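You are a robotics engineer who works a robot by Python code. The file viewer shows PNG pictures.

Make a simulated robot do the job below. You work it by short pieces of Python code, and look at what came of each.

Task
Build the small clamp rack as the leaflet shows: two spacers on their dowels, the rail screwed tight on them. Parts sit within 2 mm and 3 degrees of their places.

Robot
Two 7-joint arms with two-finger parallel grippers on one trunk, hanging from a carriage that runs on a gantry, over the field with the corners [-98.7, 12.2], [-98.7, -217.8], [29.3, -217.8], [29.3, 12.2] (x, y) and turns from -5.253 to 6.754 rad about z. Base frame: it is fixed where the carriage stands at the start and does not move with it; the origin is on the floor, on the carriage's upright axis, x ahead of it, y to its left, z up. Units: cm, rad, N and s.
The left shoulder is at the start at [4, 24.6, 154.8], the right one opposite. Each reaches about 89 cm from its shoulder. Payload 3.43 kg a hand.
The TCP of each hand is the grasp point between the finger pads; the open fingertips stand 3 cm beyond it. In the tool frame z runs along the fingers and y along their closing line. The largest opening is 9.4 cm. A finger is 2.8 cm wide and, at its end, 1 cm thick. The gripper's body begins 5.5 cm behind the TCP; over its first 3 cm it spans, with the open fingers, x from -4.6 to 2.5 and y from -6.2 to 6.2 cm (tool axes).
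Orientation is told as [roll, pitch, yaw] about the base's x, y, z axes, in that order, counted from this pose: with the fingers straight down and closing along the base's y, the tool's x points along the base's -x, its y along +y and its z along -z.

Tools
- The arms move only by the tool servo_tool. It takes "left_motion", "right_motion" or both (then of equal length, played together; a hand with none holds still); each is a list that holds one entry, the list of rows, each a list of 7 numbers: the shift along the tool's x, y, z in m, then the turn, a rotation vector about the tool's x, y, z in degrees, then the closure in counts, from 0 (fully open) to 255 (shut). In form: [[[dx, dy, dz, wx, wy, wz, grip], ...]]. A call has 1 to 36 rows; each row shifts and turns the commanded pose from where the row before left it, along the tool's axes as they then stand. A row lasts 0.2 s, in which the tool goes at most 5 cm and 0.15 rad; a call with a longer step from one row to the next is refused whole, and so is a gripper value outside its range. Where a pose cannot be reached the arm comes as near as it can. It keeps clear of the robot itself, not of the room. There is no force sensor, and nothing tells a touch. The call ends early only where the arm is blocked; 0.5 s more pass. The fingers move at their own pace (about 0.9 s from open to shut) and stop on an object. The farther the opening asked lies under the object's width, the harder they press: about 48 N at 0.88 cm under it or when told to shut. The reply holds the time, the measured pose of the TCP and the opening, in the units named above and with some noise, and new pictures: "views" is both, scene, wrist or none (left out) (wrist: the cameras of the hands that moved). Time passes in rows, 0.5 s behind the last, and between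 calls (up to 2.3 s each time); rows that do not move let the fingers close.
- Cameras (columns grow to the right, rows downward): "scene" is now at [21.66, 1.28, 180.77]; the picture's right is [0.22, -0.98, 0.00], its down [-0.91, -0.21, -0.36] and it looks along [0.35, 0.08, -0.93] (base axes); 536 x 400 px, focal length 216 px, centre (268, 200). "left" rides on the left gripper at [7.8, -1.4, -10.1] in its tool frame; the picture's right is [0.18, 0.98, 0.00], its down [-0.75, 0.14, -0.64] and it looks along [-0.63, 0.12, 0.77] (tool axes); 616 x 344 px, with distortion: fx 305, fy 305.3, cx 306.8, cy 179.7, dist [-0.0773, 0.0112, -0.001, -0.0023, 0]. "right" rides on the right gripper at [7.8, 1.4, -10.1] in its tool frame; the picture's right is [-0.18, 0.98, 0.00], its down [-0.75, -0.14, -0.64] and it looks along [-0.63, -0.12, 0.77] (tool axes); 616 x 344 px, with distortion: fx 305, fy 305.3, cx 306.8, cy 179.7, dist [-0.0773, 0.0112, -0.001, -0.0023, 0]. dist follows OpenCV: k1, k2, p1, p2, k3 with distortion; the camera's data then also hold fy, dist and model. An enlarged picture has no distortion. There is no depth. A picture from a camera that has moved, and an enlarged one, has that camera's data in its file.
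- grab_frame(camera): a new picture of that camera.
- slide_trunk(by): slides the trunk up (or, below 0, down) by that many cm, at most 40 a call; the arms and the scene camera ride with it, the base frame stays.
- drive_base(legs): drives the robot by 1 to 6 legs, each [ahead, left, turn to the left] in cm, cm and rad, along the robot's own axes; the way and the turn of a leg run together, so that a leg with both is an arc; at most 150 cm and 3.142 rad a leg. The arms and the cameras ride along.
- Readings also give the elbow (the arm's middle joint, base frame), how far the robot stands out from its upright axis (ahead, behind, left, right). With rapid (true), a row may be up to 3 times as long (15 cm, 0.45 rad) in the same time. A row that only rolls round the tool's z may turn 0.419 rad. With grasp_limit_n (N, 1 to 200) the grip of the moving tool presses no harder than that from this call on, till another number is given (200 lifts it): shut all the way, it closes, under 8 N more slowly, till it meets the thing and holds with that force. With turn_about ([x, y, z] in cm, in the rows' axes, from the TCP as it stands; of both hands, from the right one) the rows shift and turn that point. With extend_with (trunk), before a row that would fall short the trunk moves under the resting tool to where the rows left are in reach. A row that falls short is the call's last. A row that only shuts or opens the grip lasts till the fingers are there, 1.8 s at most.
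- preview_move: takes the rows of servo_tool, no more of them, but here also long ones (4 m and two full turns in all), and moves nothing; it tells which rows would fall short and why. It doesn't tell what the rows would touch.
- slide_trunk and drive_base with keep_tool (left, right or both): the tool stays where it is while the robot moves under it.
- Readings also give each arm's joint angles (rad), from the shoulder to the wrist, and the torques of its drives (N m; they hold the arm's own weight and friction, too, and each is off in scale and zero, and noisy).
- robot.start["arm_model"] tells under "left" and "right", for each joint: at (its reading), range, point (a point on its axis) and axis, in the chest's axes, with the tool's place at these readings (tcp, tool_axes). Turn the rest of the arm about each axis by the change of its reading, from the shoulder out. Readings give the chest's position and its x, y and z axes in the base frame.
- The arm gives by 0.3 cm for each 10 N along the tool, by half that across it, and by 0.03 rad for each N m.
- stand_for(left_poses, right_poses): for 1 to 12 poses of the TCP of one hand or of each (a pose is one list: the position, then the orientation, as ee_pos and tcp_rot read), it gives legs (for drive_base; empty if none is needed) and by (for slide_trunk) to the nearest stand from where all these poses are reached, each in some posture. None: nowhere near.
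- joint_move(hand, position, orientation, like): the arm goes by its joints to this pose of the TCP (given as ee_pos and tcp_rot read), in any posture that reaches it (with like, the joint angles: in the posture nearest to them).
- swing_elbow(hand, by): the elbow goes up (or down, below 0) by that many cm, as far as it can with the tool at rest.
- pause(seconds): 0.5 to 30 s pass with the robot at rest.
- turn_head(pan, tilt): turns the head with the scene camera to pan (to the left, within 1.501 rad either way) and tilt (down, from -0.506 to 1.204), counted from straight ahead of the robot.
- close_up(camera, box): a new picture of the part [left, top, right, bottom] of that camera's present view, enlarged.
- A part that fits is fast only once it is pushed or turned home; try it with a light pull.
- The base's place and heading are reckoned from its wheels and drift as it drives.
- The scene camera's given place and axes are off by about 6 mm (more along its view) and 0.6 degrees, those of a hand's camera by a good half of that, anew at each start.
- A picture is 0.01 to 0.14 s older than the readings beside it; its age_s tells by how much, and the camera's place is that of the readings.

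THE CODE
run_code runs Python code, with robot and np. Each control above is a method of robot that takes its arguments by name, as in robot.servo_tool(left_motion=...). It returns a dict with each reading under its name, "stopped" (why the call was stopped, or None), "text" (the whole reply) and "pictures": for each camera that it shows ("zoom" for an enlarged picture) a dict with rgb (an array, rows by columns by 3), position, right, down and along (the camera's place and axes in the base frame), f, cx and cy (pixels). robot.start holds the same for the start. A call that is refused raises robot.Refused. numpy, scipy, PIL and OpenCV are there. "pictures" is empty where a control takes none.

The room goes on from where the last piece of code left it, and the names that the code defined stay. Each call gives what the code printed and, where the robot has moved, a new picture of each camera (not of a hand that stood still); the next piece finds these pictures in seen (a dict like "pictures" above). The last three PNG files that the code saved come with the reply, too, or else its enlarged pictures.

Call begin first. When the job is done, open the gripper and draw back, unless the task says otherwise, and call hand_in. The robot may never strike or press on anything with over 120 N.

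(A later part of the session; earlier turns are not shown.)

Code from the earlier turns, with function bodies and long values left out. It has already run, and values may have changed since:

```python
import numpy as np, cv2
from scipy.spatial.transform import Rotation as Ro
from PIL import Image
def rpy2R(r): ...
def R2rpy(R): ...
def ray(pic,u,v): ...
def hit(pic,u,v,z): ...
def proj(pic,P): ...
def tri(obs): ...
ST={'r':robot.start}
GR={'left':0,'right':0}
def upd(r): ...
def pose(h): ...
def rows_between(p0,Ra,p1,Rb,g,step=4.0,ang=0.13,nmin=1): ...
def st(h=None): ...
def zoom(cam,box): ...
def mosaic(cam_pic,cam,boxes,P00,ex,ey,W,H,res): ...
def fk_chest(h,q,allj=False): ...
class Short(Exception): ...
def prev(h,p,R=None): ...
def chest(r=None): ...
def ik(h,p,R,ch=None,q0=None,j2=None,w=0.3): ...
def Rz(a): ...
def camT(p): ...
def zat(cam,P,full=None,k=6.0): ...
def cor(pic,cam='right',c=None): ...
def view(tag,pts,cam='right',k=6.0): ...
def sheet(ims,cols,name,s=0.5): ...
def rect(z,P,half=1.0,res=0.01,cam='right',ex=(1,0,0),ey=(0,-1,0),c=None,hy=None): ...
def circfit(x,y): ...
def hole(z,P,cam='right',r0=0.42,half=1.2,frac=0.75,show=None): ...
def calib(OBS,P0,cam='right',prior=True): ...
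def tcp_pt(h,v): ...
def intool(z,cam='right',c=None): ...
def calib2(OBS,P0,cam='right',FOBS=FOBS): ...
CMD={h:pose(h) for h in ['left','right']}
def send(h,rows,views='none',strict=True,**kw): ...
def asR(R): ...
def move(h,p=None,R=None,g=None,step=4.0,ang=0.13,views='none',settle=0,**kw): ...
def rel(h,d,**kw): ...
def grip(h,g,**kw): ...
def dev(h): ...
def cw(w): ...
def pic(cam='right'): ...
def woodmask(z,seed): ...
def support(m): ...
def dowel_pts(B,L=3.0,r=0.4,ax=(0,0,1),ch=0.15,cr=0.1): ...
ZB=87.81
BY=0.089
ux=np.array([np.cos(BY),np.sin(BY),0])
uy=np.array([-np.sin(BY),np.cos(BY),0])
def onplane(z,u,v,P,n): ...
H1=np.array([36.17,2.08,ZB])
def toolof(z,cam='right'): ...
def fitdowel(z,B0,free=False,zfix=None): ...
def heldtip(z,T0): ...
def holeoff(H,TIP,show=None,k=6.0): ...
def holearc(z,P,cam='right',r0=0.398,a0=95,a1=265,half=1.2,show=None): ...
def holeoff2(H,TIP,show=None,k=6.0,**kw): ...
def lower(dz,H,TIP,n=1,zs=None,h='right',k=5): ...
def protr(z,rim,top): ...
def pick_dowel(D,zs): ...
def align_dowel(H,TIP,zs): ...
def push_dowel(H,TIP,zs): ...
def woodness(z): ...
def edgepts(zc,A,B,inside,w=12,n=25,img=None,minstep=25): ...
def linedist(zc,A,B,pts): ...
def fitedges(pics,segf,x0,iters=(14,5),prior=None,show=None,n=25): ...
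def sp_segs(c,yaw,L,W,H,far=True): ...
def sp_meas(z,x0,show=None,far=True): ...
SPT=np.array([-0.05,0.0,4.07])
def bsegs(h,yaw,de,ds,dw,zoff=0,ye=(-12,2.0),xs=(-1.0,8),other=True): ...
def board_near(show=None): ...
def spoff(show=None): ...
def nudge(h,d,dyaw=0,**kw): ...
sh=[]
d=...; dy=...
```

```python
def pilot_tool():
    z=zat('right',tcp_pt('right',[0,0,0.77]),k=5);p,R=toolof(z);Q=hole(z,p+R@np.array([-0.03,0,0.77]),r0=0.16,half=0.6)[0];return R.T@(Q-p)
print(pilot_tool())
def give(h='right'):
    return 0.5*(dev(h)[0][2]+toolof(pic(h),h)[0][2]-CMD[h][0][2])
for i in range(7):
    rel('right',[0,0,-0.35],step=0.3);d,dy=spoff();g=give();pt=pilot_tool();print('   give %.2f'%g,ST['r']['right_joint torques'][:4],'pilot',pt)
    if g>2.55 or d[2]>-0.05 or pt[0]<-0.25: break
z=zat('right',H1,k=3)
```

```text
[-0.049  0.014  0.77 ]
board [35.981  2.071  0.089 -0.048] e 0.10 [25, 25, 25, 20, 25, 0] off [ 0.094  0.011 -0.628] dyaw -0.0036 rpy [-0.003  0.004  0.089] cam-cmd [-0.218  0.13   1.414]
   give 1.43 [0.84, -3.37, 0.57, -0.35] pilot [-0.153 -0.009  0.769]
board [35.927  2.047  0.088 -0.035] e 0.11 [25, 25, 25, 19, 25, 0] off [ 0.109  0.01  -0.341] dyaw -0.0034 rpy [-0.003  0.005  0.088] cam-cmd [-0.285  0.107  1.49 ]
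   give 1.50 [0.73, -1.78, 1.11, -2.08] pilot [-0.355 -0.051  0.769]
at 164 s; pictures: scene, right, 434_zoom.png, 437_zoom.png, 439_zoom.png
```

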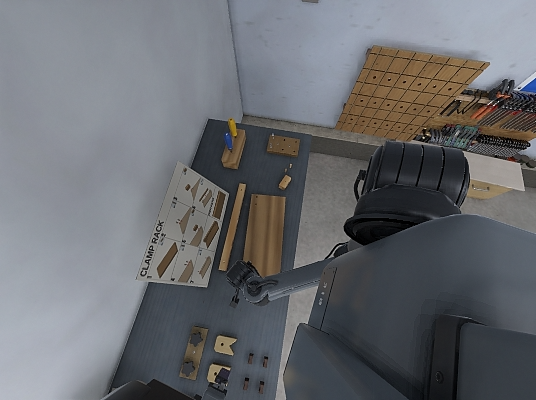

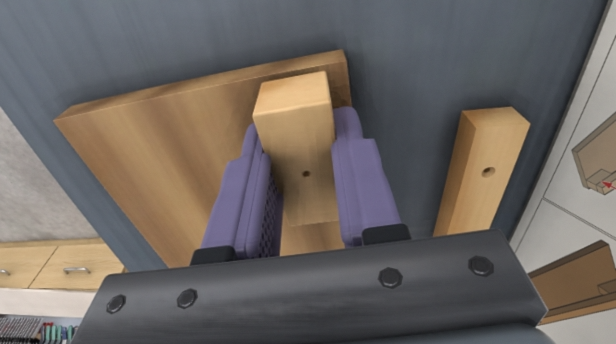

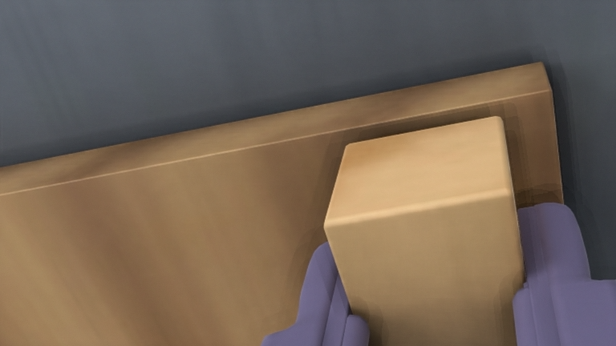

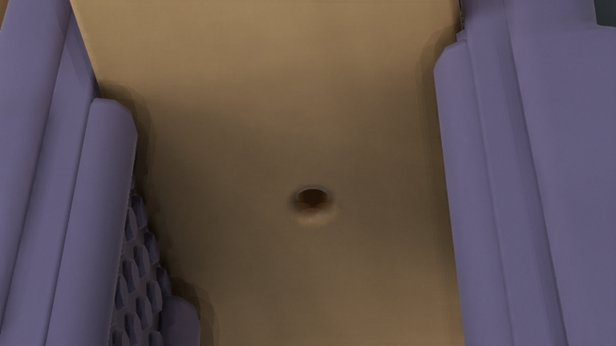

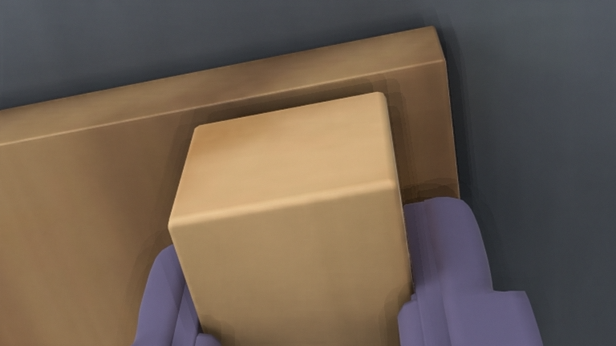

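```python
rel('right',[0,0,1.3]);grip('right',cw(5));rel('right',[0,0,5.0]);grip('right',255)
move('right',[*CMD['right'][0][:2],ZB+3.3+0.8+3.0+0.6],settle=1)
def tipgap():
    x,e,n,f=board_near();p,R=toolof(f);M=np.array([x[0]+1.9*np.cos(x[2]),x[1]+1.9*np.sin(x[2]),ZB+x[3]]);d=(p+R@[0,0,3.0])-M
    g=0.5*(dev('right')[0][2]+p[2]-CMD['right'][0][2]);print('tip rel',d,'gap %.2f give %.2f'%(d[2]-3.3,g),ST['r']['right_joint torques'][:4],x);return d,g
d,g=tipgap();rel('right',[-0.6*d[0],-0.6*d[1],-0.3],settle=1);last=9
for i in range(12):
    rel('right',[0,0,-0.6 if i<3 else -0.35],step=0.3);d,g=tipgap()
    if g>2.6 or (g>1.8 and last-d[2]<0.04): break
    last=d[2]
z=zat('right',H1,k=3)
rel('right',[0,0,g+2.5],step=1.0);st('right');z=zat('right',H1,k=3)
```

```text
tip rel [ 0.059 -0.022  4.865] gap 1.56 give 0.18 [4.92, -6.67, -0.13, 10.74] [35.924  1.948  0.09   0.106]
tip rel [ 0.042 -0.06   3.937] gap 0.64 give 0.15 [5.04, -6.79, -0.81, 9.31] [36.086  2.118  0.089  0.009]
tip rel [ 0.039 -0.053  3.934] gap 0.63 give 0.75 [3.89, -5.6, 0.8, 3.29] [36.094  2.121  0.089  0.009]
tip rel [ 0.041 -0.054  3.942] gap 0.64 give 1.34 [1.63, -4.65, 0.26, -2.05] [36.059  2.112  0.09   0.003]
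tip rel [ 0.047 -0.044  3.779] gap 0.48 give 1.51 [0.32, -2.7, -0.22, -3.08] [35.975  2.12   0.09  -0.034]
tip rel [ 0.04  -0.049  3.664] gap 0.36 give 1.69 [-0.92, -2.93, 1.14, -5.21] [35.992  2.087  0.089 -0.039]
STOPPED: stopped in row 2 (right hand): the arm was blocked; the commanded pose is now the measured one
!! ['stopped in row 2 (right hand): the arm was blocked; the commanded pose is now the measured one'] stopped in row 2 (right hand): the arm was blocked; the commanded pose is now the measured one
Traceback (most recent call last):
  File "code51", line 8, in <module>
    rel('right',[0,0,-0.6 if i<3 else -0.35],step=0.3);d,g=tipgap()
    ~~~^^^^^^^^^^^^^^^^^^^^^^^^^^^^^^^^^^^^^^^^^^^^^^^
  File "code23", line 48, in rel
    def rel(h,d,**kw): return move(h,CMD[h][0]+np.array(d,float),**kw)
                              ~~~~^^^^^^^^^^^^^^^^^^^^^^^^^^^^^^^^^^^^
  File "code23", line 47, in move
    return send(h,rows_between(p0,Ra,p,R,g,step,ang)+[[0,0,0,0,0,0,int(g)]]*settle,views,**kw)
  File "code23", line 38, in send
    if strict: raise Short(str(bad))
               ^^^^^^^^^^^^^^^^^^^^^
Short: ['stopped in row 2 (right hand): the arm was blocked; the commanded pose is now the measured one']
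at 173 s; pictures: scene, right, 457_zoom.png, 460_zoom.png, 463_zoom.png
```

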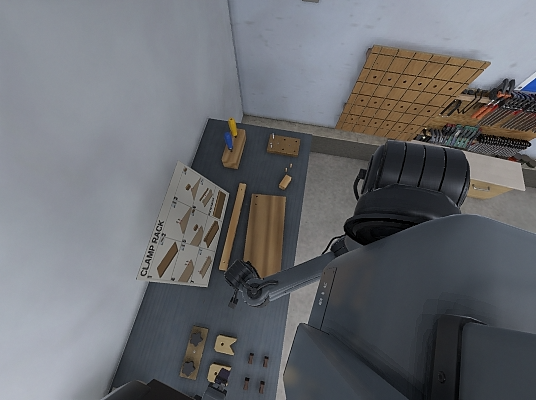

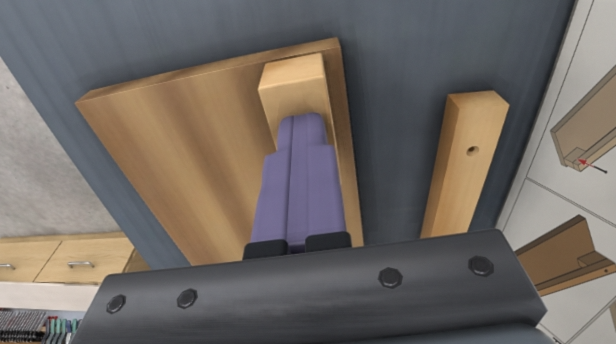

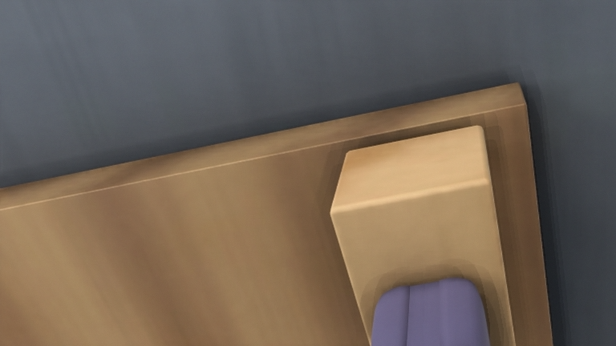

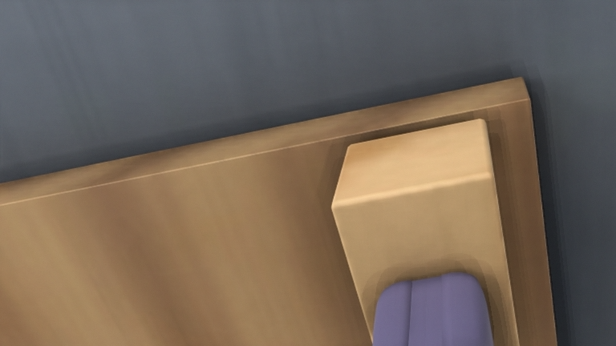

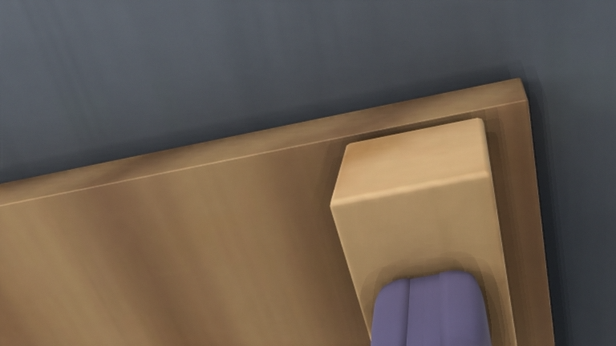

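```python
print(ST['r']['text']);d,g=tipgap()
z=zat('right',H1-1.25*ux,k=6)
```

```text
clock: 172.6
left_ee_pos: [6.11, 2.01, 108.16]
left_tcp_rot: [-0.003, 0.001, 1.38]
left_grip_width: 9.38
left_joint angles: [-0.731, -0.063, 0.068, 2.384, 0.0, -1.649, -0.093]
left_joint torques: [-3.07, -0.02, -0.21, 6.97, -0.02, 0.16, 0.01]
left_elbow: [2.53, -33.93, 127.22]
right_ee_pos: [37.62, 2.24, 94.45]
right_tcp_rot: [-0.01, -0.002, 0.087]
right_grip_width: 0.01
right_joint angles: [-0.237, -0.047, -0.714, 1.606, 1.051, -1.353, 0.948]
right_joint torques: [3.61, -8.65, -1.5, 8.86, -0.22, -0.1, -0.17]
right_elbow: [48.19, -27.89, 121.47]
right joints allow a turn about the tool's z of: [0.349, -6.283]
trunk travel left (down, up): [-78.1, 0.0]
robot x, y, heading: [27.68, -22.68, 1.381]
stands out: [31.4, 23.2, 32.2, 31.3]
chest position: [27.89, -22.29, 154.67]
chest axes: [[0.1879, 0.9822, 0.0001], [-0.9822, 0.1879, -0.0002], [-0.0002, -0.0001, 1.0]]
head pan, tilt: [-1.199, 1.201]
stopped in row 2 (right hand): the arm was blocked; the commanded pose is now the measured one
tip rel [-0.144  0.075  3.588] gap 0.29 give -0.02 [3.61, -8.65, -1.5, 8.86] [35.991  2.086  0.089  0.012]
at 173 s; pictures: 467_zoom.png, 469_zoom.png
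```

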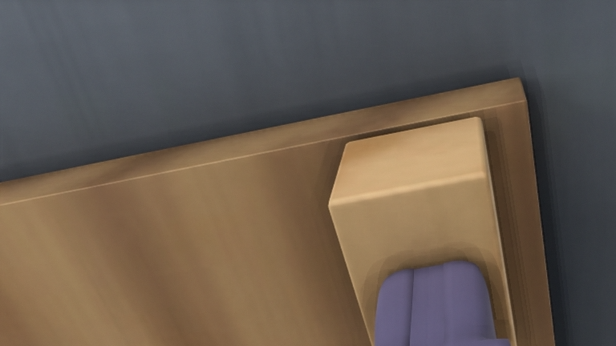

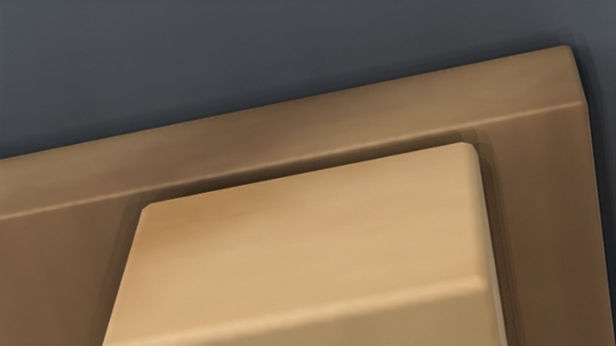

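```python
rel('right',[0,0,0.5]);move('right',CMD['right'][0]+[0.25,-0.05,0],[0,0,BY],settle=1);d,g=tipgap()
rel('right',[0,0,-(d[2]-3.55)-0.1],settle=1);d,g=tipgap()
def shove(amount,hold=1):
    g_=GR['right'];r=send('right',[[0,0,amount/100,0,0,0,g_]]+[[0,0,0,0,0,0,g_]]*hold+[[0,0,-amount/100,0,0,0,g_]],strict=False);return r
r=shove(2.4);d,g=tipgap()
z=zat('right',H1-1.25*ux,k=6)
```

```text
tip rel [0.067 0.005 4.079] gap 0.78 give -0.07 [4.35, -8.13, -0.52, 9.86] [35.96   1.943  0.09   0.004]
tip rel [0.053 0.083 3.541] gap 0.24 give -0.04 [3.91, -6.32, -1.44, 6.64] [36.035  2.032  0.09  -0.07 ]
STOPPED: stopped in row 2 (right hand): the arm was blocked; the commanded pose is now the measured one
!! ['stopped in row 2 (right hand): the arm was blocked; the commanded pose is now the measured one'] stopped in row 2 (right hand): the arm was blocked; the commanded pose is now the measured one
tip rel [-0.129  0.21   3.278] gap -0.02 give 0.00 [4.93, -8.81, -0.38, 9.47] [35.829  1.979  0.09   0.051]
at 175 s; pictures: scene, 476_zoom.png, 479_zoom.png, 481_zoom.png
```

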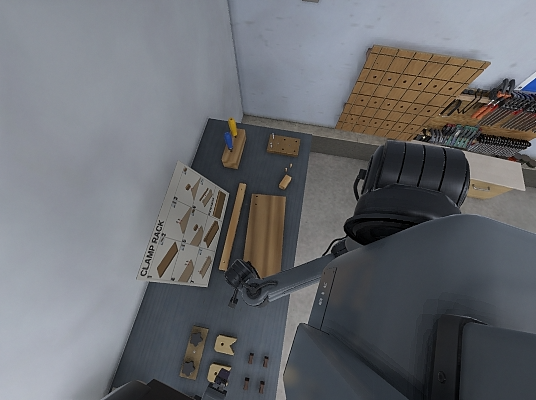

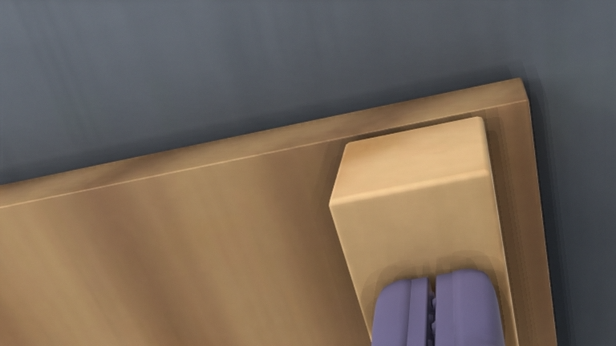

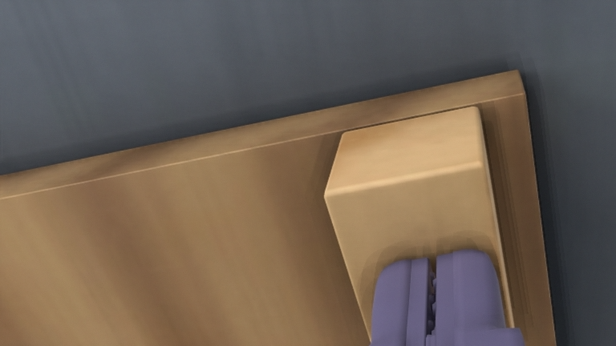

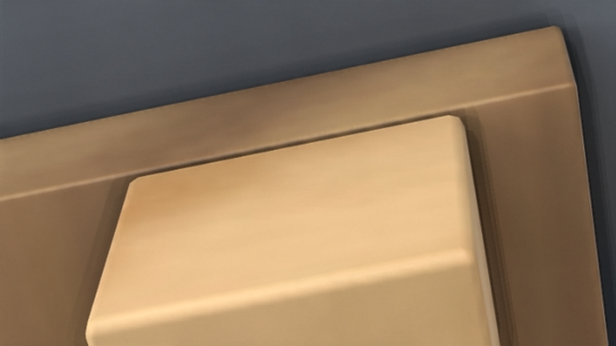

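```python
print(ST['r']['right_grip_width'])
rel('right',[0,0,4]);grip('right',0)
M12=np.array([37.9,2.2,ZB])
move('right',[42,-3,100],[0,0,1.0])
# look from the -y side, tool tilted toward +y
Rl=Ro.from_rotvec(0.55*ux).as_matrix()@rpy2R([0,0,BY+np.pi/2])
pl=M12-Rl@np.array([-0.5,0,12.0])+[0,0,0.5];print(pl,pl+Rl@[0,0,3.0])
prev('right',pl,Rl)
```

```text
0.01
[38.495 -4.472 98.279] [38.356 -2.91  95.721]
every row is in reach
at 180 s; pictures: scene, right
```

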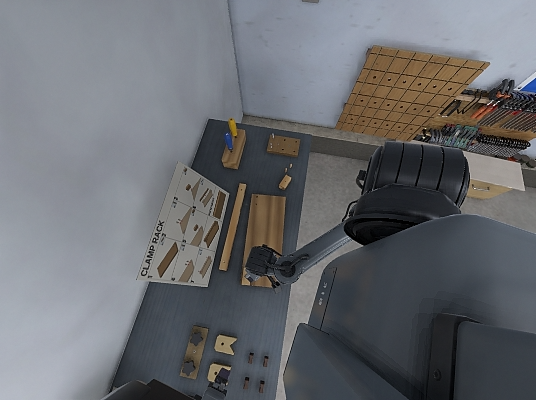

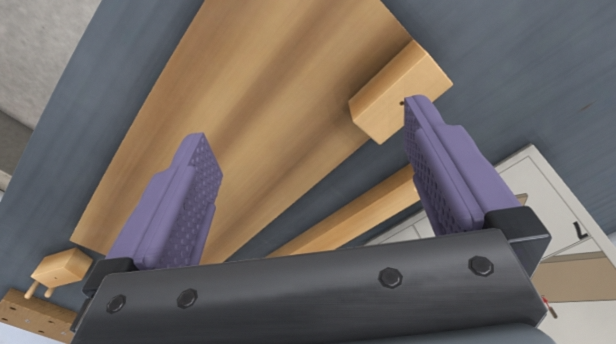

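```python
move('right',pl,Rl,settle=1);st('right');z=zat('right',M12-1.5*uy+[0,0,1.0],k=2.6);z=zat('right',M12-1.5*uy-2*ux,k=6)
```

```text
right [38.47, -4.53, 98.22] [-0.001, -0.56, 1.659] w 9.38 q [-0.208, 0.552, -1.34, 1.934, 0.922, -0.826, 0.229] tq [-0.75, 0.17, 1.18, 9.59, 0.23, 0.71, -0.18] el [66.82, -31.43, 125.13]
t 182.1 base [27.68, -22.7, 1.381] chest [27.95, -22.32, 154.87]
at 182 s; pictures: scene, right, 490_zoom.png, 492_zoom.png
```

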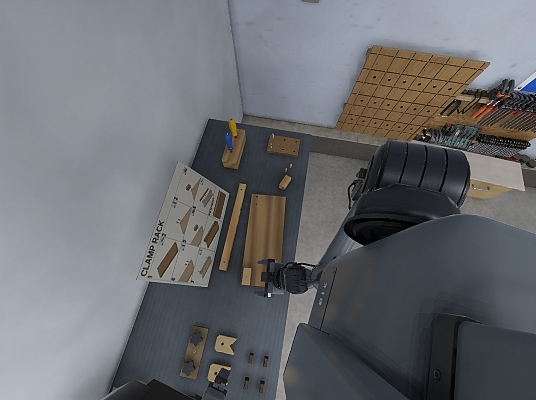

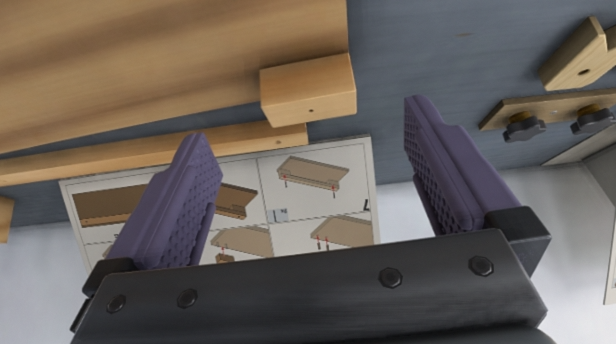

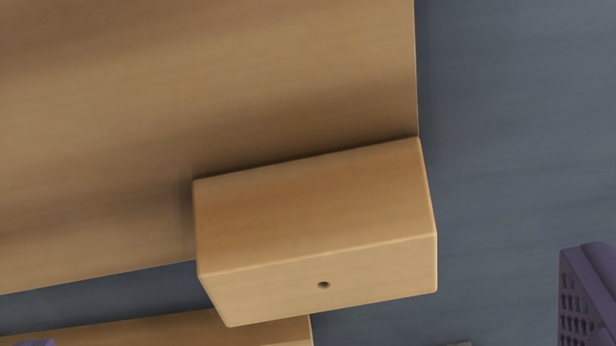

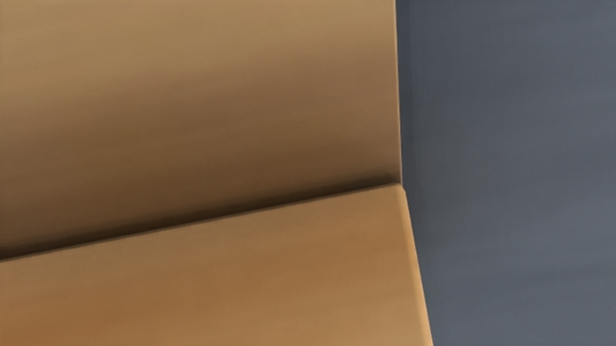

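```python
move('right',[45,-4,101],[0,0,0.9]);move('right',[70,-2,100],[0,0,BY])
H3=np.array([69.45,5.04,ZB]);H4=np.array([73.23,5.37,ZB])
zs=[];TIP=pick_dowel((89.96,-5.80),zs);sheet([z['rgb'] for z in zs],2,'a.png',1)
```

```text
dowel [89.988 -5.74  86.   ] e 0.31 off [-0.349  0.381 -9.063]
dowel [90.035 -5.781 86.   ] e 0.25 off [ 0.048 -0.044 -6.664]
in tool [-0.153 -0.15   4.627] 0.8201045566263744 cmd z 90.73624115096068
in tool [-0.181 -0.046  4.713] 0.791949140299607
w 0.64
tip [-0.178 -0.016  4.713] 0.4644468973239571
at 194 s; pictures: scene, right, a.png
```

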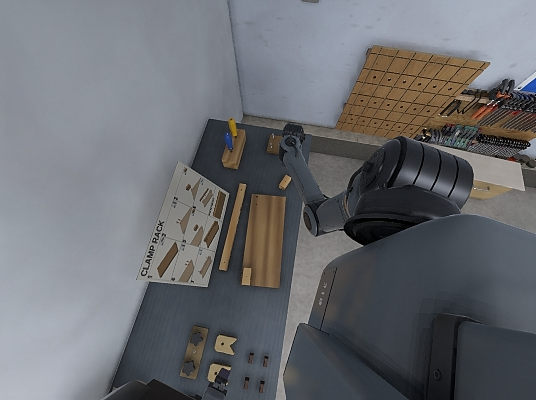

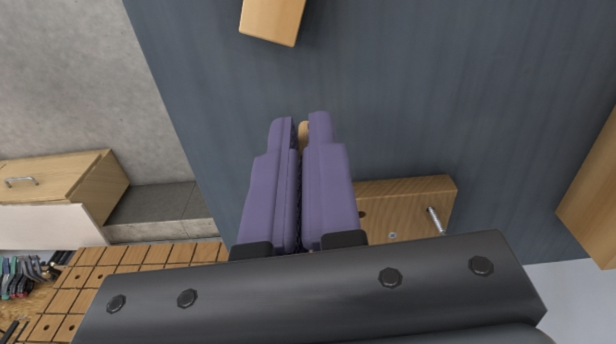

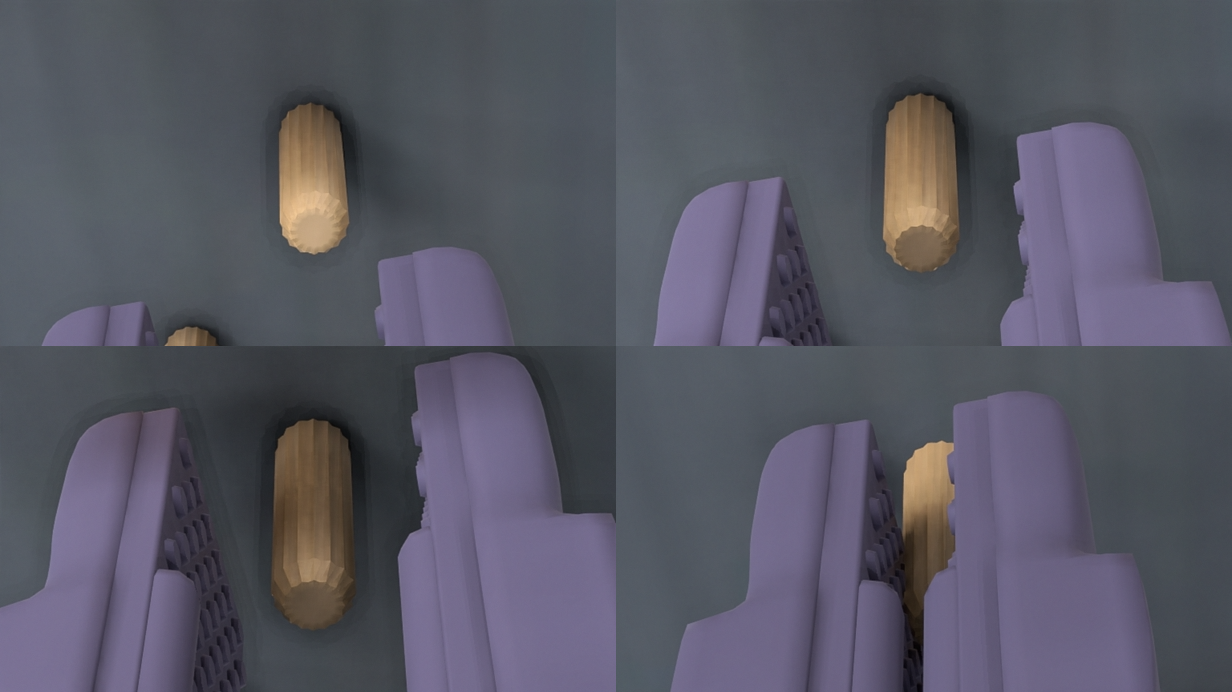

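```python
TIP=np.array([-0.155,-0.012,4.67])
move('right',[80,0,98],[0,0,BY])
zs=[];d=align_dowel(H3,TIP,zs);sheet(zs,2,'a.png',1);st('right')
```

```text
hole [69.473  5.098 87.81 ] r 0.401 e 0.0059 off [-0.635  0.215 -2.318] cam-cmd [ 0.363 -0.036 -0.082] dev [ 0.31 -0.04 -0.12] [ 0.006  0.005 -0.003]
hole [69.527  5.124 87.81 ] e 0.0016 off [-0.097  0.073 -1.195] cam-cmd [ 0.319 -0.021  0.014] dev [ 0.234  0.02  -0.022] [ 0.006  0.003 -0.003]
hole [69.619  4.994 87.81 ] e 0.0035 off [ 0.152  0.027 -0.633] cam-cmd [ 0.215 -0.153  0.196] dev [ 0.292 -0.124  0.004] [ 0.006  0.003 -0.003]
hole [69.592  5.098 87.81 ] e 0.0047 off [ 0.06   0.031 -0.309] cam-cmd [ 0.211 -0.064 -0.097] dev [-0.021 -0.169 -0.086] [ 0.006  0.005 -0.003]
right [69.16, 4.93, 92.8] [0.006, 0.004, 0.086] w 0.64 q [-0.047, -0.188, 0.38, 1.515, 0.719, -1.34, 0.194] tq [11.76, 1.17, -0.22, 10.28, -0.02, 0.11, -0.1] el [47.91, -20.85, 121.11]
t 198.3 base [27.69, -22.7, 1.381] chest [27.95, -22.33, 154.86]
at 198 s; pictures: scene, right, a.png
```

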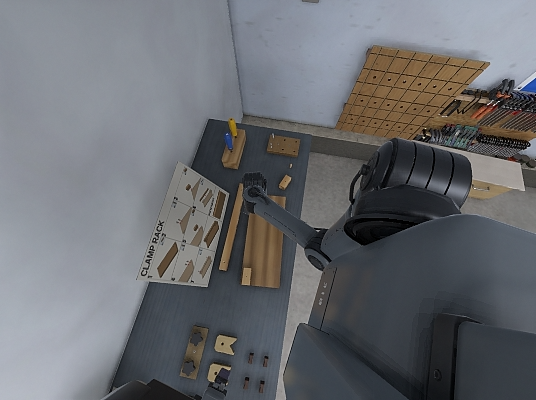

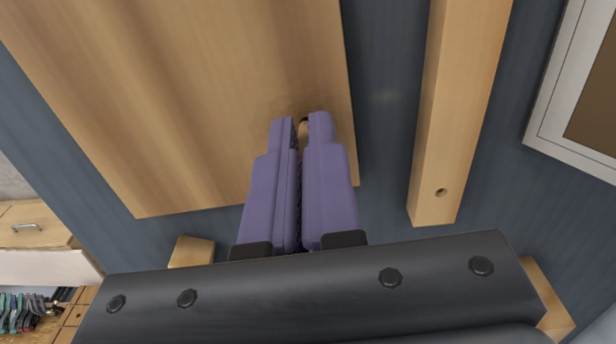

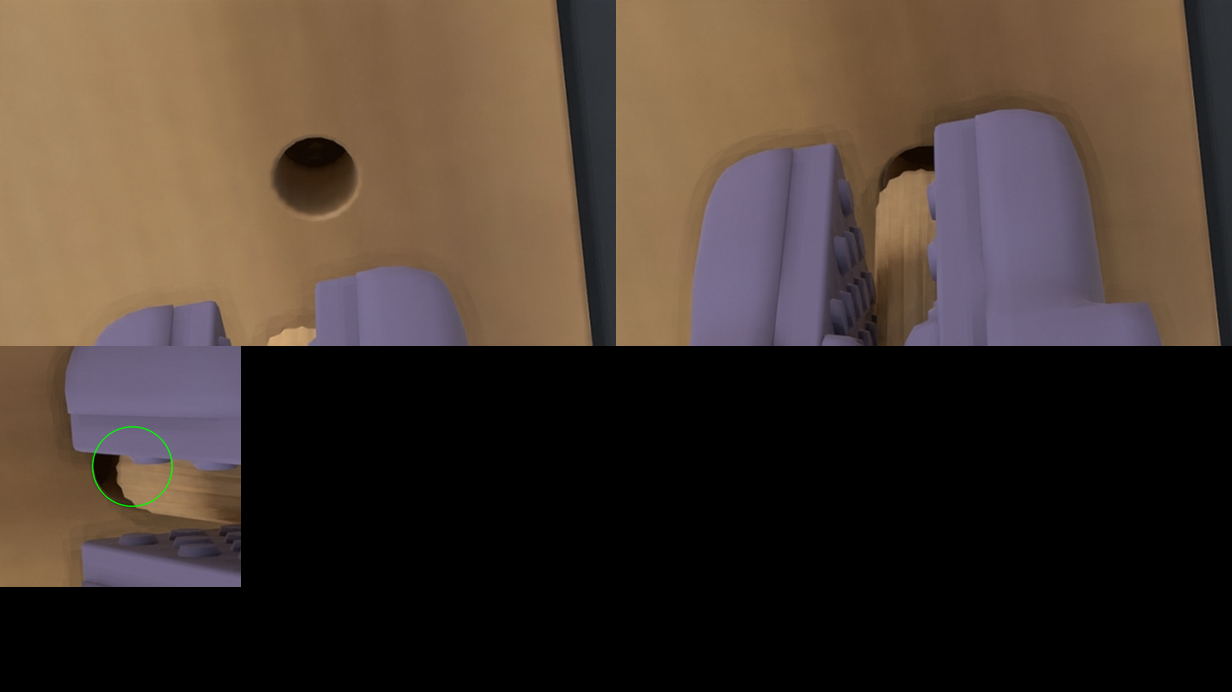

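```python
rel('right',[0.03,0.015,-0.15]);zs=[];z=push_dowel(H3,TIP,zs);sheet(zs,2,'a.png',1)
```

```text
tipz-H -0.41 cam-cmd [ 0.151 -0.132 -0.216] dev [ 0.179 -0.194 -0.136] [ 0.006  0.005 -0.003] [10.44, 1.11, -1.05, 9.56]
tipz-H -0.55 cam-cmd [ 0.187 -0.075  0.093] dev [ 0.259 -0.084  0.134] [ 0.004  0.005 -0.   ] [11.93, 2.8, -0.71, 9.0]
tipz-H -0.75 cam-cmd [ 0.068 -0.023  0.298] dev [ 0.129 -0.184  0.354] [ 0.008  0.003 -0.001] [8.78, 0.37, -0.48, 6.42]
tipz-H -0.92 cam-cmd [ 0.151 -0.061  0.524] dev [ 0.199 -0.084  0.444] [ 0.007  0.005 -0.001] [9.09, 0.75, 0.06, 5.2]
tipz-H -1.35 cam-cmd [ 0.171 -0.033  0.499] dev [ 0.269 -0.014  0.374] [ 0.006  0.005 -0.002] [9.33, -0.65, -0.43, 5.45]
tipz-H 1.97 cam-cmd [ 0.306 -0.096 -0.127] dev [ 0.119 -0.174 -0.01 ] [ 0.004  0.001 -0.003] [10.88, 0.2, -0.05, 11.03]
tipz-H 1.95 cam-cmd [ 0.318 -0.042  0.354] dev [ 0.179 -0.074  0.36 ] [ 0.004  0.001 -0.003] [8.7, 0.11, -0.85, 6.21]
tipz-H 1.78 cam-cmd [ 0.187 -0.024  0.584] dev [ 0.239 -0.134  0.55 ] [ 0.002  0.001 -0.004] [9.17, -0.01, -0.84, 4.61]
tipz-H 1.81 cam-cmd [ 0.376 -0.024  1.008] dev [ 0.279 -0.054  0.89 ] [ 0.002  0.003 -0.004] [7.24, -0.29, 0.09, 1.12]
tipz-H 1.80 cam-cmd [ 0.372 -0.019  1.398] dev [ 0.289 -0.044  1.29 ] [-0.     0.004 -0.004] [6.23, -1.5, 0.7, -1.88]
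at 210 s; pictures: scene, right, a.png
```

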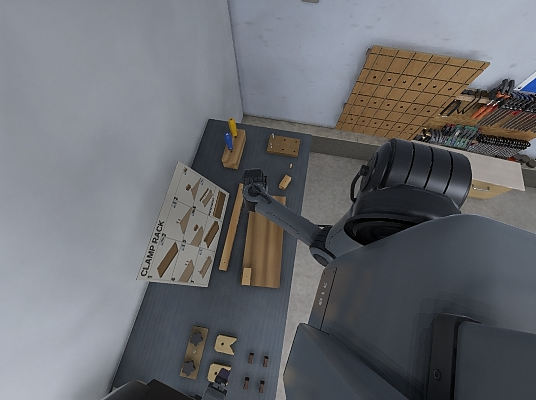

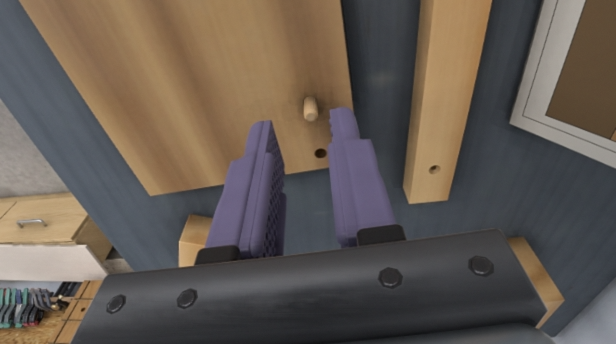

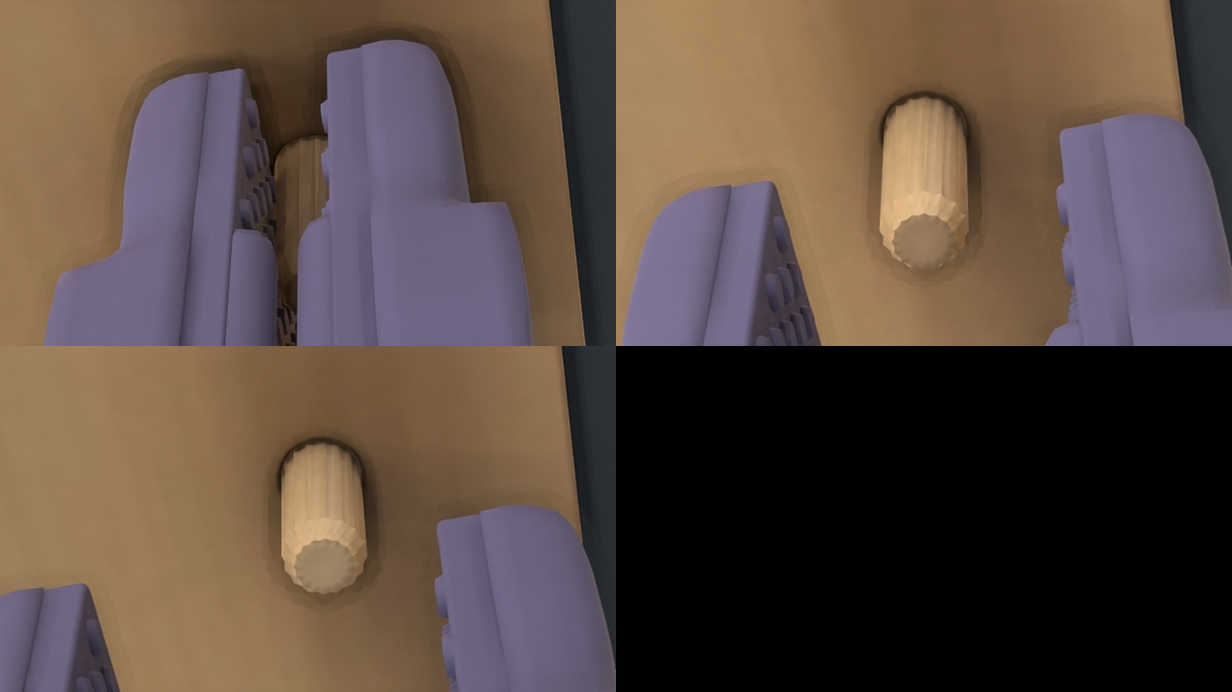

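```python
def retrue(h,dp,dr):
    p,R=CMD[h];CMD[h]=(p+np.array(dp),Ro.from_rotvec(dr).as_matrix()@R)
retrue('right',[0.22,-0.15,-0.08],[0.005,0.003,-0.003])
zs=[];TIP=pick_dowel((93.07,-7.86),zs);sheet([z['rgb'] for z in zs],2,'a.png',1)
```

```text
dowel [92.956 -7.727 86.   ] e 0.26 off [-0.157  0.271 -9.083]
dowel [92.99  -7.634 86.   ] e 0.33 off [ 0.041  0.109 -6.578]
in tool [-0.172 -0.162  4.803] 0.9080131584363149 cmd z 90.8217540799925
in tool [-0.098 -0.059  4.657] 0.9238207773630296
w 0.63
tip [-0.111  0.021  4.657] 0.48708555004686294
at 219 s; pictures: scene, right, a.png
```

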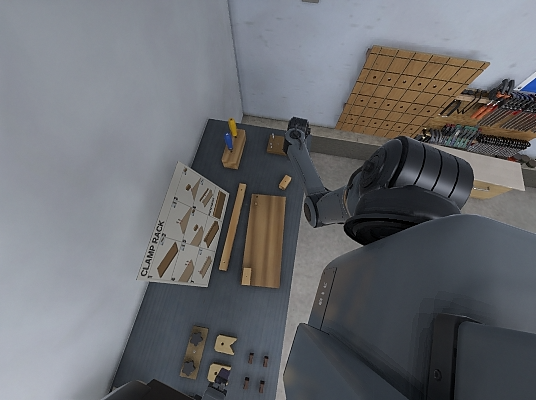

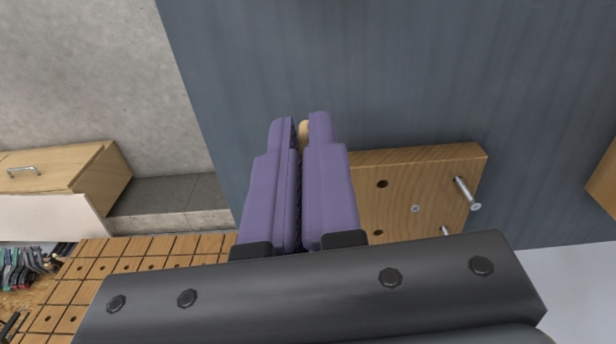

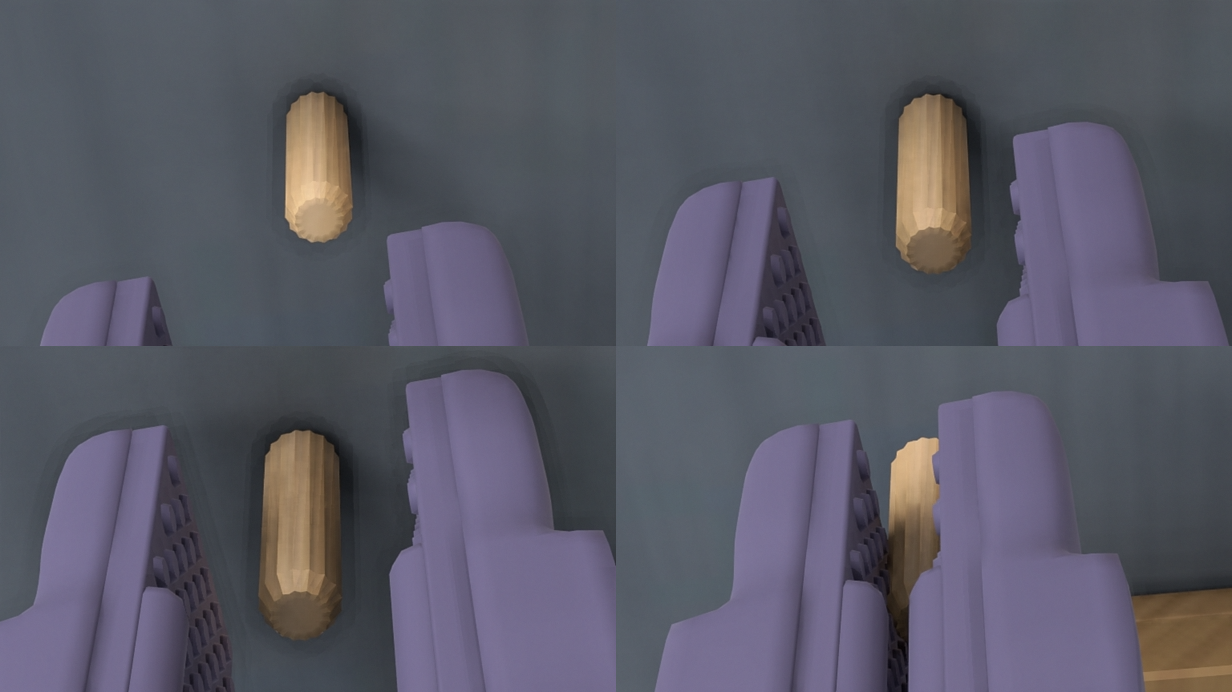

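```python
TIP=np.array([-0.135,0.017,4.71]);H3=np.array([69.54,5.07,ZB]);H4=H3+3.8*ux
move('right',[82,0,98.5],[0,0,BY])
zs=[];d=align_dowel(H4,TIP,zs);sheet(zs,2,'a.png',1);st('right')
```

```text
hole [73.276  5.523 87.81 ] r 0.402 e 0.0051 off [-0.415  0.327 -2.253] cam-cmd [ 0.082 -0.082 -0.147] dev [ 0.005 -0.168 -0.12 ] [-0.001  0.003 -0.001]
hole [73.275  5.419 87.81 ] e 0.0013 off [-0.109  0.006 -1.21 ] cam-cmd [ 0.068 -0.093 -0.037] dev [ 0.065 -0.197 -0.097] [-0.001  0.003 -0.001]
hole [73.417  5.471 87.81 ] e 0.0038 off [ 0.134 -0.053 -0.599] cam-cmd [0.033 0.016 0.112] dev [-0.159  0.04   0.073] [-0.001  0.003 -0.001]
hole [73.184  5.331 87.81 ] e 0.0015 off [-0.07  -0.065 -0.474] cam-cmd [-0.061 -0.074  0.017] dev [-0.113 -0.051  0.053] [-0.001  0.003  0.001]
hole [73.221  5.384 87.81 ] e 0.0017 off [-0.073 -0.072 -0.381] cam-cmd [ 0.008  0.014 -0.046] dev [-0.014 -0.035 -0.047] [-0.001  0.003  0.001]
hole [73.258  5.369 87.81 ] e 0.0014 off [ 0.028 -0.054 -0.374] cam-cmd [-0.019  0.021 -0.024] dev [-0.104 -0.026 -0.067] [-0.001  0.003 -0.001]
right [73.01, 5.36, 92.85] [-0.001, 0.003, 0.088] w 0.64 q [0.021, -0.141, 0.449, 1.449, 0.7, -1.358, 0.157] tq [12.07, 2.52, -0.17, 10.15, 0.09, 0.12, -0.13] el [50.05, -18.85, 121.54]
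t 224.5 base [27.69, -22.7, 1.381] chest [27.89, -22.38, 154.94]
at 225 s; pictures: scene, right, a.png
```

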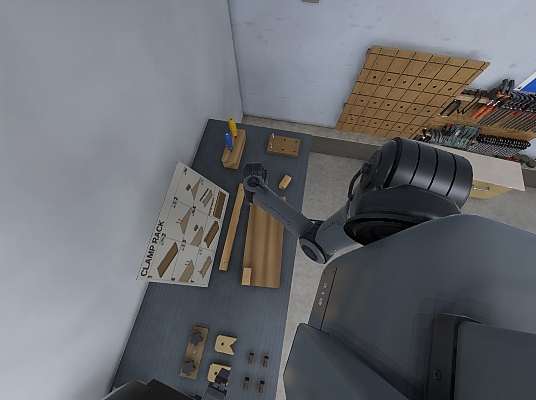

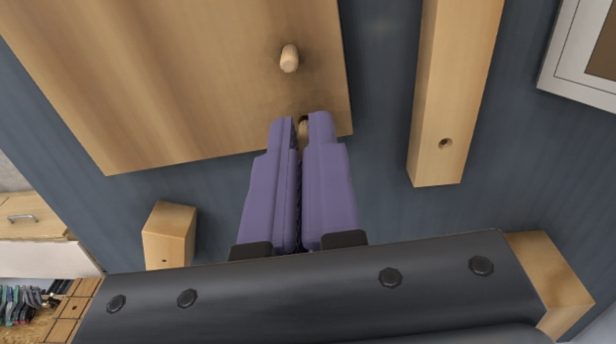

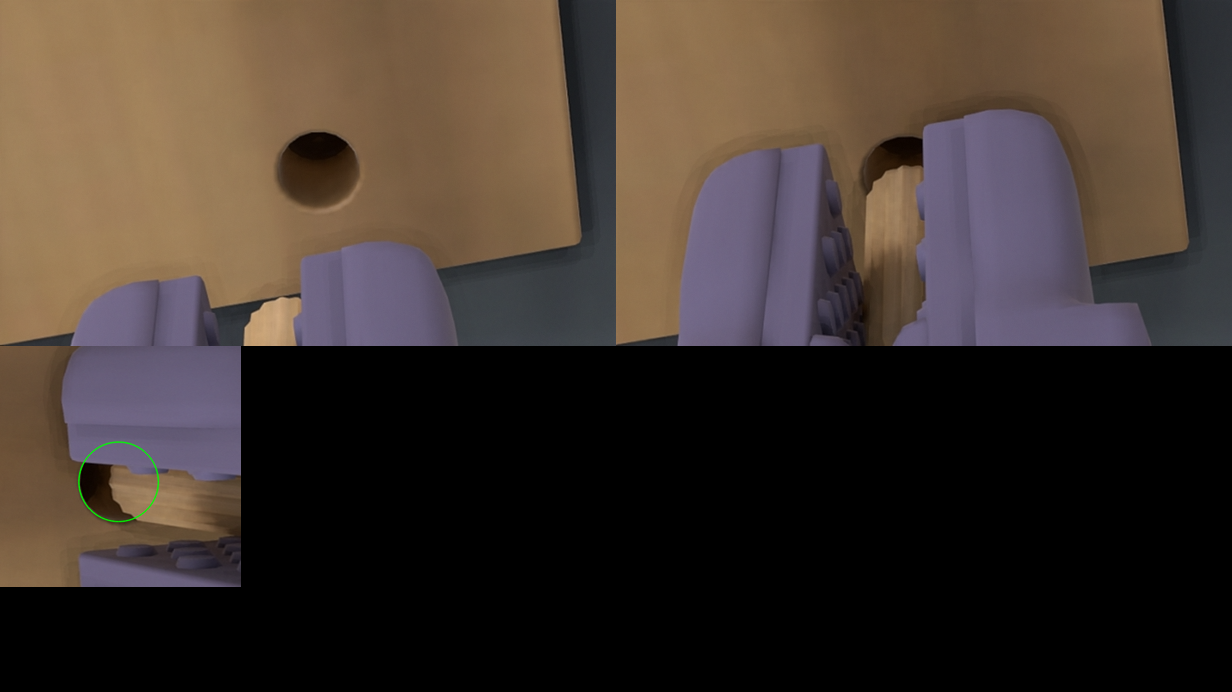

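```python
rel('right',[0.0,-0.03,-0.2]);zs=[];z=push_dowel(H4,TIP,zs)
SP2=np.array([83.17,-6.35,89.3])
rel('right',[0,0,3]);move('right',SP2+[0,0,10],[0,0,-0.35],g=cw(5),settle=2);st('right')
z=zat('right',SP2-[0,0,0.6],k=2.4);zs.append(z['rgb']);sheet(zs,2,'a.png',1)
Image.fromarray(rect(z,SP2,4.2,0.02,hy=3.5)).save('b.png')
```

```text
tipz-H -0.16 cam-cmd [-0.096  0.212  0.09 ] dev [-0.114  0.154  0.063] [-0.003  0.003 -0.001] [12.93, 3.26, -1.09, 10.19]
tipz-H -0.47 cam-cmd [0.124 0.134 0.231] dev [0.126 0.074 0.223] [-0.006  0.001 -0.003] [13.4, 1.75, 0.26, 8.79]
tipz-H -0.87 cam-cmd [0.193 0.207 0.233] dev [0.116 0.084 0.263] [-0.004 -0.    -0.003] [13.09, 1.46, -1.18, 7.0]
tipz-H -1.04 cam-cmd [0.219 0.088 0.461] dev [0.016 0.094 0.473] [-0.003  0.001 -0.004] [10.16, 2.15, -0.33, 5.73]
tipz-H 2.26 cam-cmd [-0.118  0.149  0.159] dev [-0.034  0.074  0.22 ] [-0.003 -0.003 -0.002] [11.01, 0.95, 0.13, 7.75]
tipz-H 2.10 cam-cmd [-0.     0.2    0.497] dev [-0.074  0.044  0.39 ] [-0.003  0.001 -0.003] [10.22, 2.35, -0.38, 5.61]
tipz-H 1.92 cam-cmd [-0.021  0.111  0.723] dev [-0.084  0.114  0.71 ] [-0.002 -0.004 -0.002] [8.72, -1.18, 0.93, 4.04]
tipz-H 1.76 cam-cmd [-0.088  0.228  0.962] dev [-0.074  0.044  0.94 ] [-0.005  0.002 -0.004] [7.84, 0.9, -0.02, 1.25]
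tipz-H 1.67 cam-cmd [-0.027  0.364  1.268] dev [-0.064  0.314  1.48 ] [-0.004  0.005 -0.005] [4.68, 1.43, 0.76, -1.02]
right [83.4, -6.47, 99.12] [-0.003, 0.003, -0.352] w 4.99 q [-0.061, -0.035, 0.698, 1.648, 0.866, -1.59, 0.169] tq [7.67, 8.74, 1.43, 10.28, -0.05, 0.19, -0.03] el [53.86, -22.96, 120.86]
t 238.0 base [27.68, -22.69, 1.381] chest [27.94, -22.53, 154.94]
at 238 s; pictures: scene, right, a.png, b.png
```

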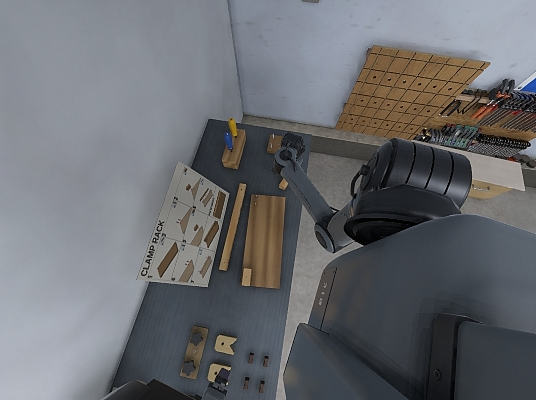

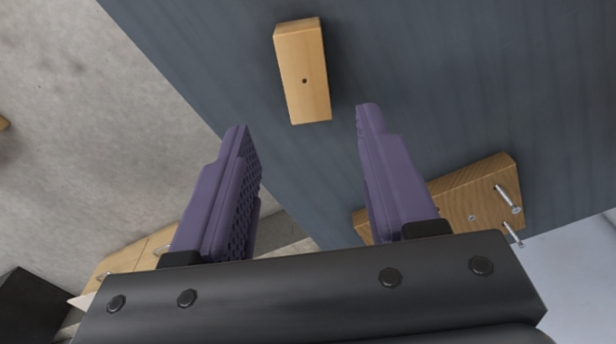

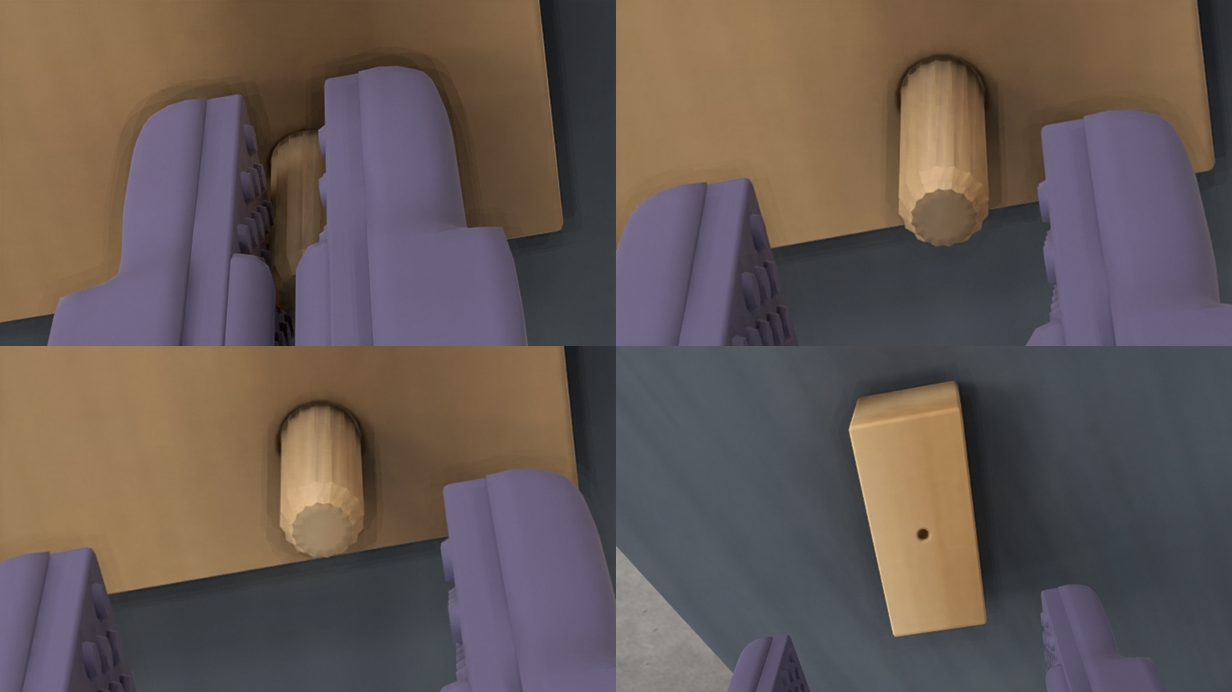

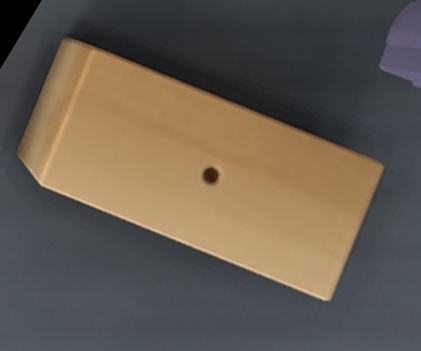

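```python
sh=[];x,Q=sp_meas(z,[83.17,-6.35,-0.382],sh)
p,R=toolof(z);d=np.array([x[0],x[1],0])-p
nudge('right',[0.8*d[0],0.8*d[1],-5],x[2]-R2rpy(R)[2],settle=1)
z2=zat('right',SP2-[0.5,0,0.6],k=2.0);x2,Q=sp_meas(z2,x)
p,R=toolof(z2);d=np.array([x2[0],x2[1],0])-p;assert np.hypot(*d[:2])<0.4
nudge('right',[0.6*d[0],0.6*d[1],90.0-p[2]],0.6*(x2[2]-R2rpy(R)[2]),settle=1)
z3=zat('right',SP2-[0.8,-0.3,0.6],k=1.6);x3,Q=sp_meas(z3,x2,sh)
grip('right',255,grasp_limit_n=15);r=grip('right',255,grasp_limit_n=200);print('w',r['right_grip_width'])
z4=zat('right',SP2-[0.8,-0.3,0.6],k=1.6);x4,Q=sp_meas(z4,x3,sh)
rel('right',[0,0,7],settle=1);z5=zat('right',tcp_pt('right',[0.8,0,1.2]),k=1.6);sh.append(z5['rgb']);print(pilot_tool())
sheet(sh,2,'a.png',1)
```

```text
sp [83.204 -6.342 -0.384] 0.219262625210977 [25, 25, 25, 25, 25, 25] pilot [83.177 -6.356 89.3  ] tool: bottom [ 0.228  0.014 13.166] pilot [ 0.249 -0.021  9.866] dyaw -0.0285
sp [83.201 -6.392 -0.381] 0.02539966274159394 [25, 25, 25, 25, 25, 25] pilot [83.161 -6.41  89.3  ] tool: bottom [ 0.18  -0.146  8.003] pilot [ 0.201 -0.177  4.703] dyaw -0.0050
sp [83.209 -6.388 -0.379] 0.43215290253444627 [25, 25, 25, 25, 25, 25] pilot [83.139 -6.383 89.3  ] tool: bottom [-0.148  0.055  3.99 ] pilot [-0.08   0.029  0.69 ] dyaw 0.0059
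w 2.88
sp [83.121 -6.327 -0.382] 0.21975648873532283 [13, 7, 25, 25, 25, 23] pilot [83.056 -6.331 89.3  ] tool: bottom [-0.161  0.02   4.065] pilot [-0.104 -0.009  0.765] dyaw 0.0023
[-0.127  0.014  0.77 ]
at 243 s; pictures: scene, right, a.png
```

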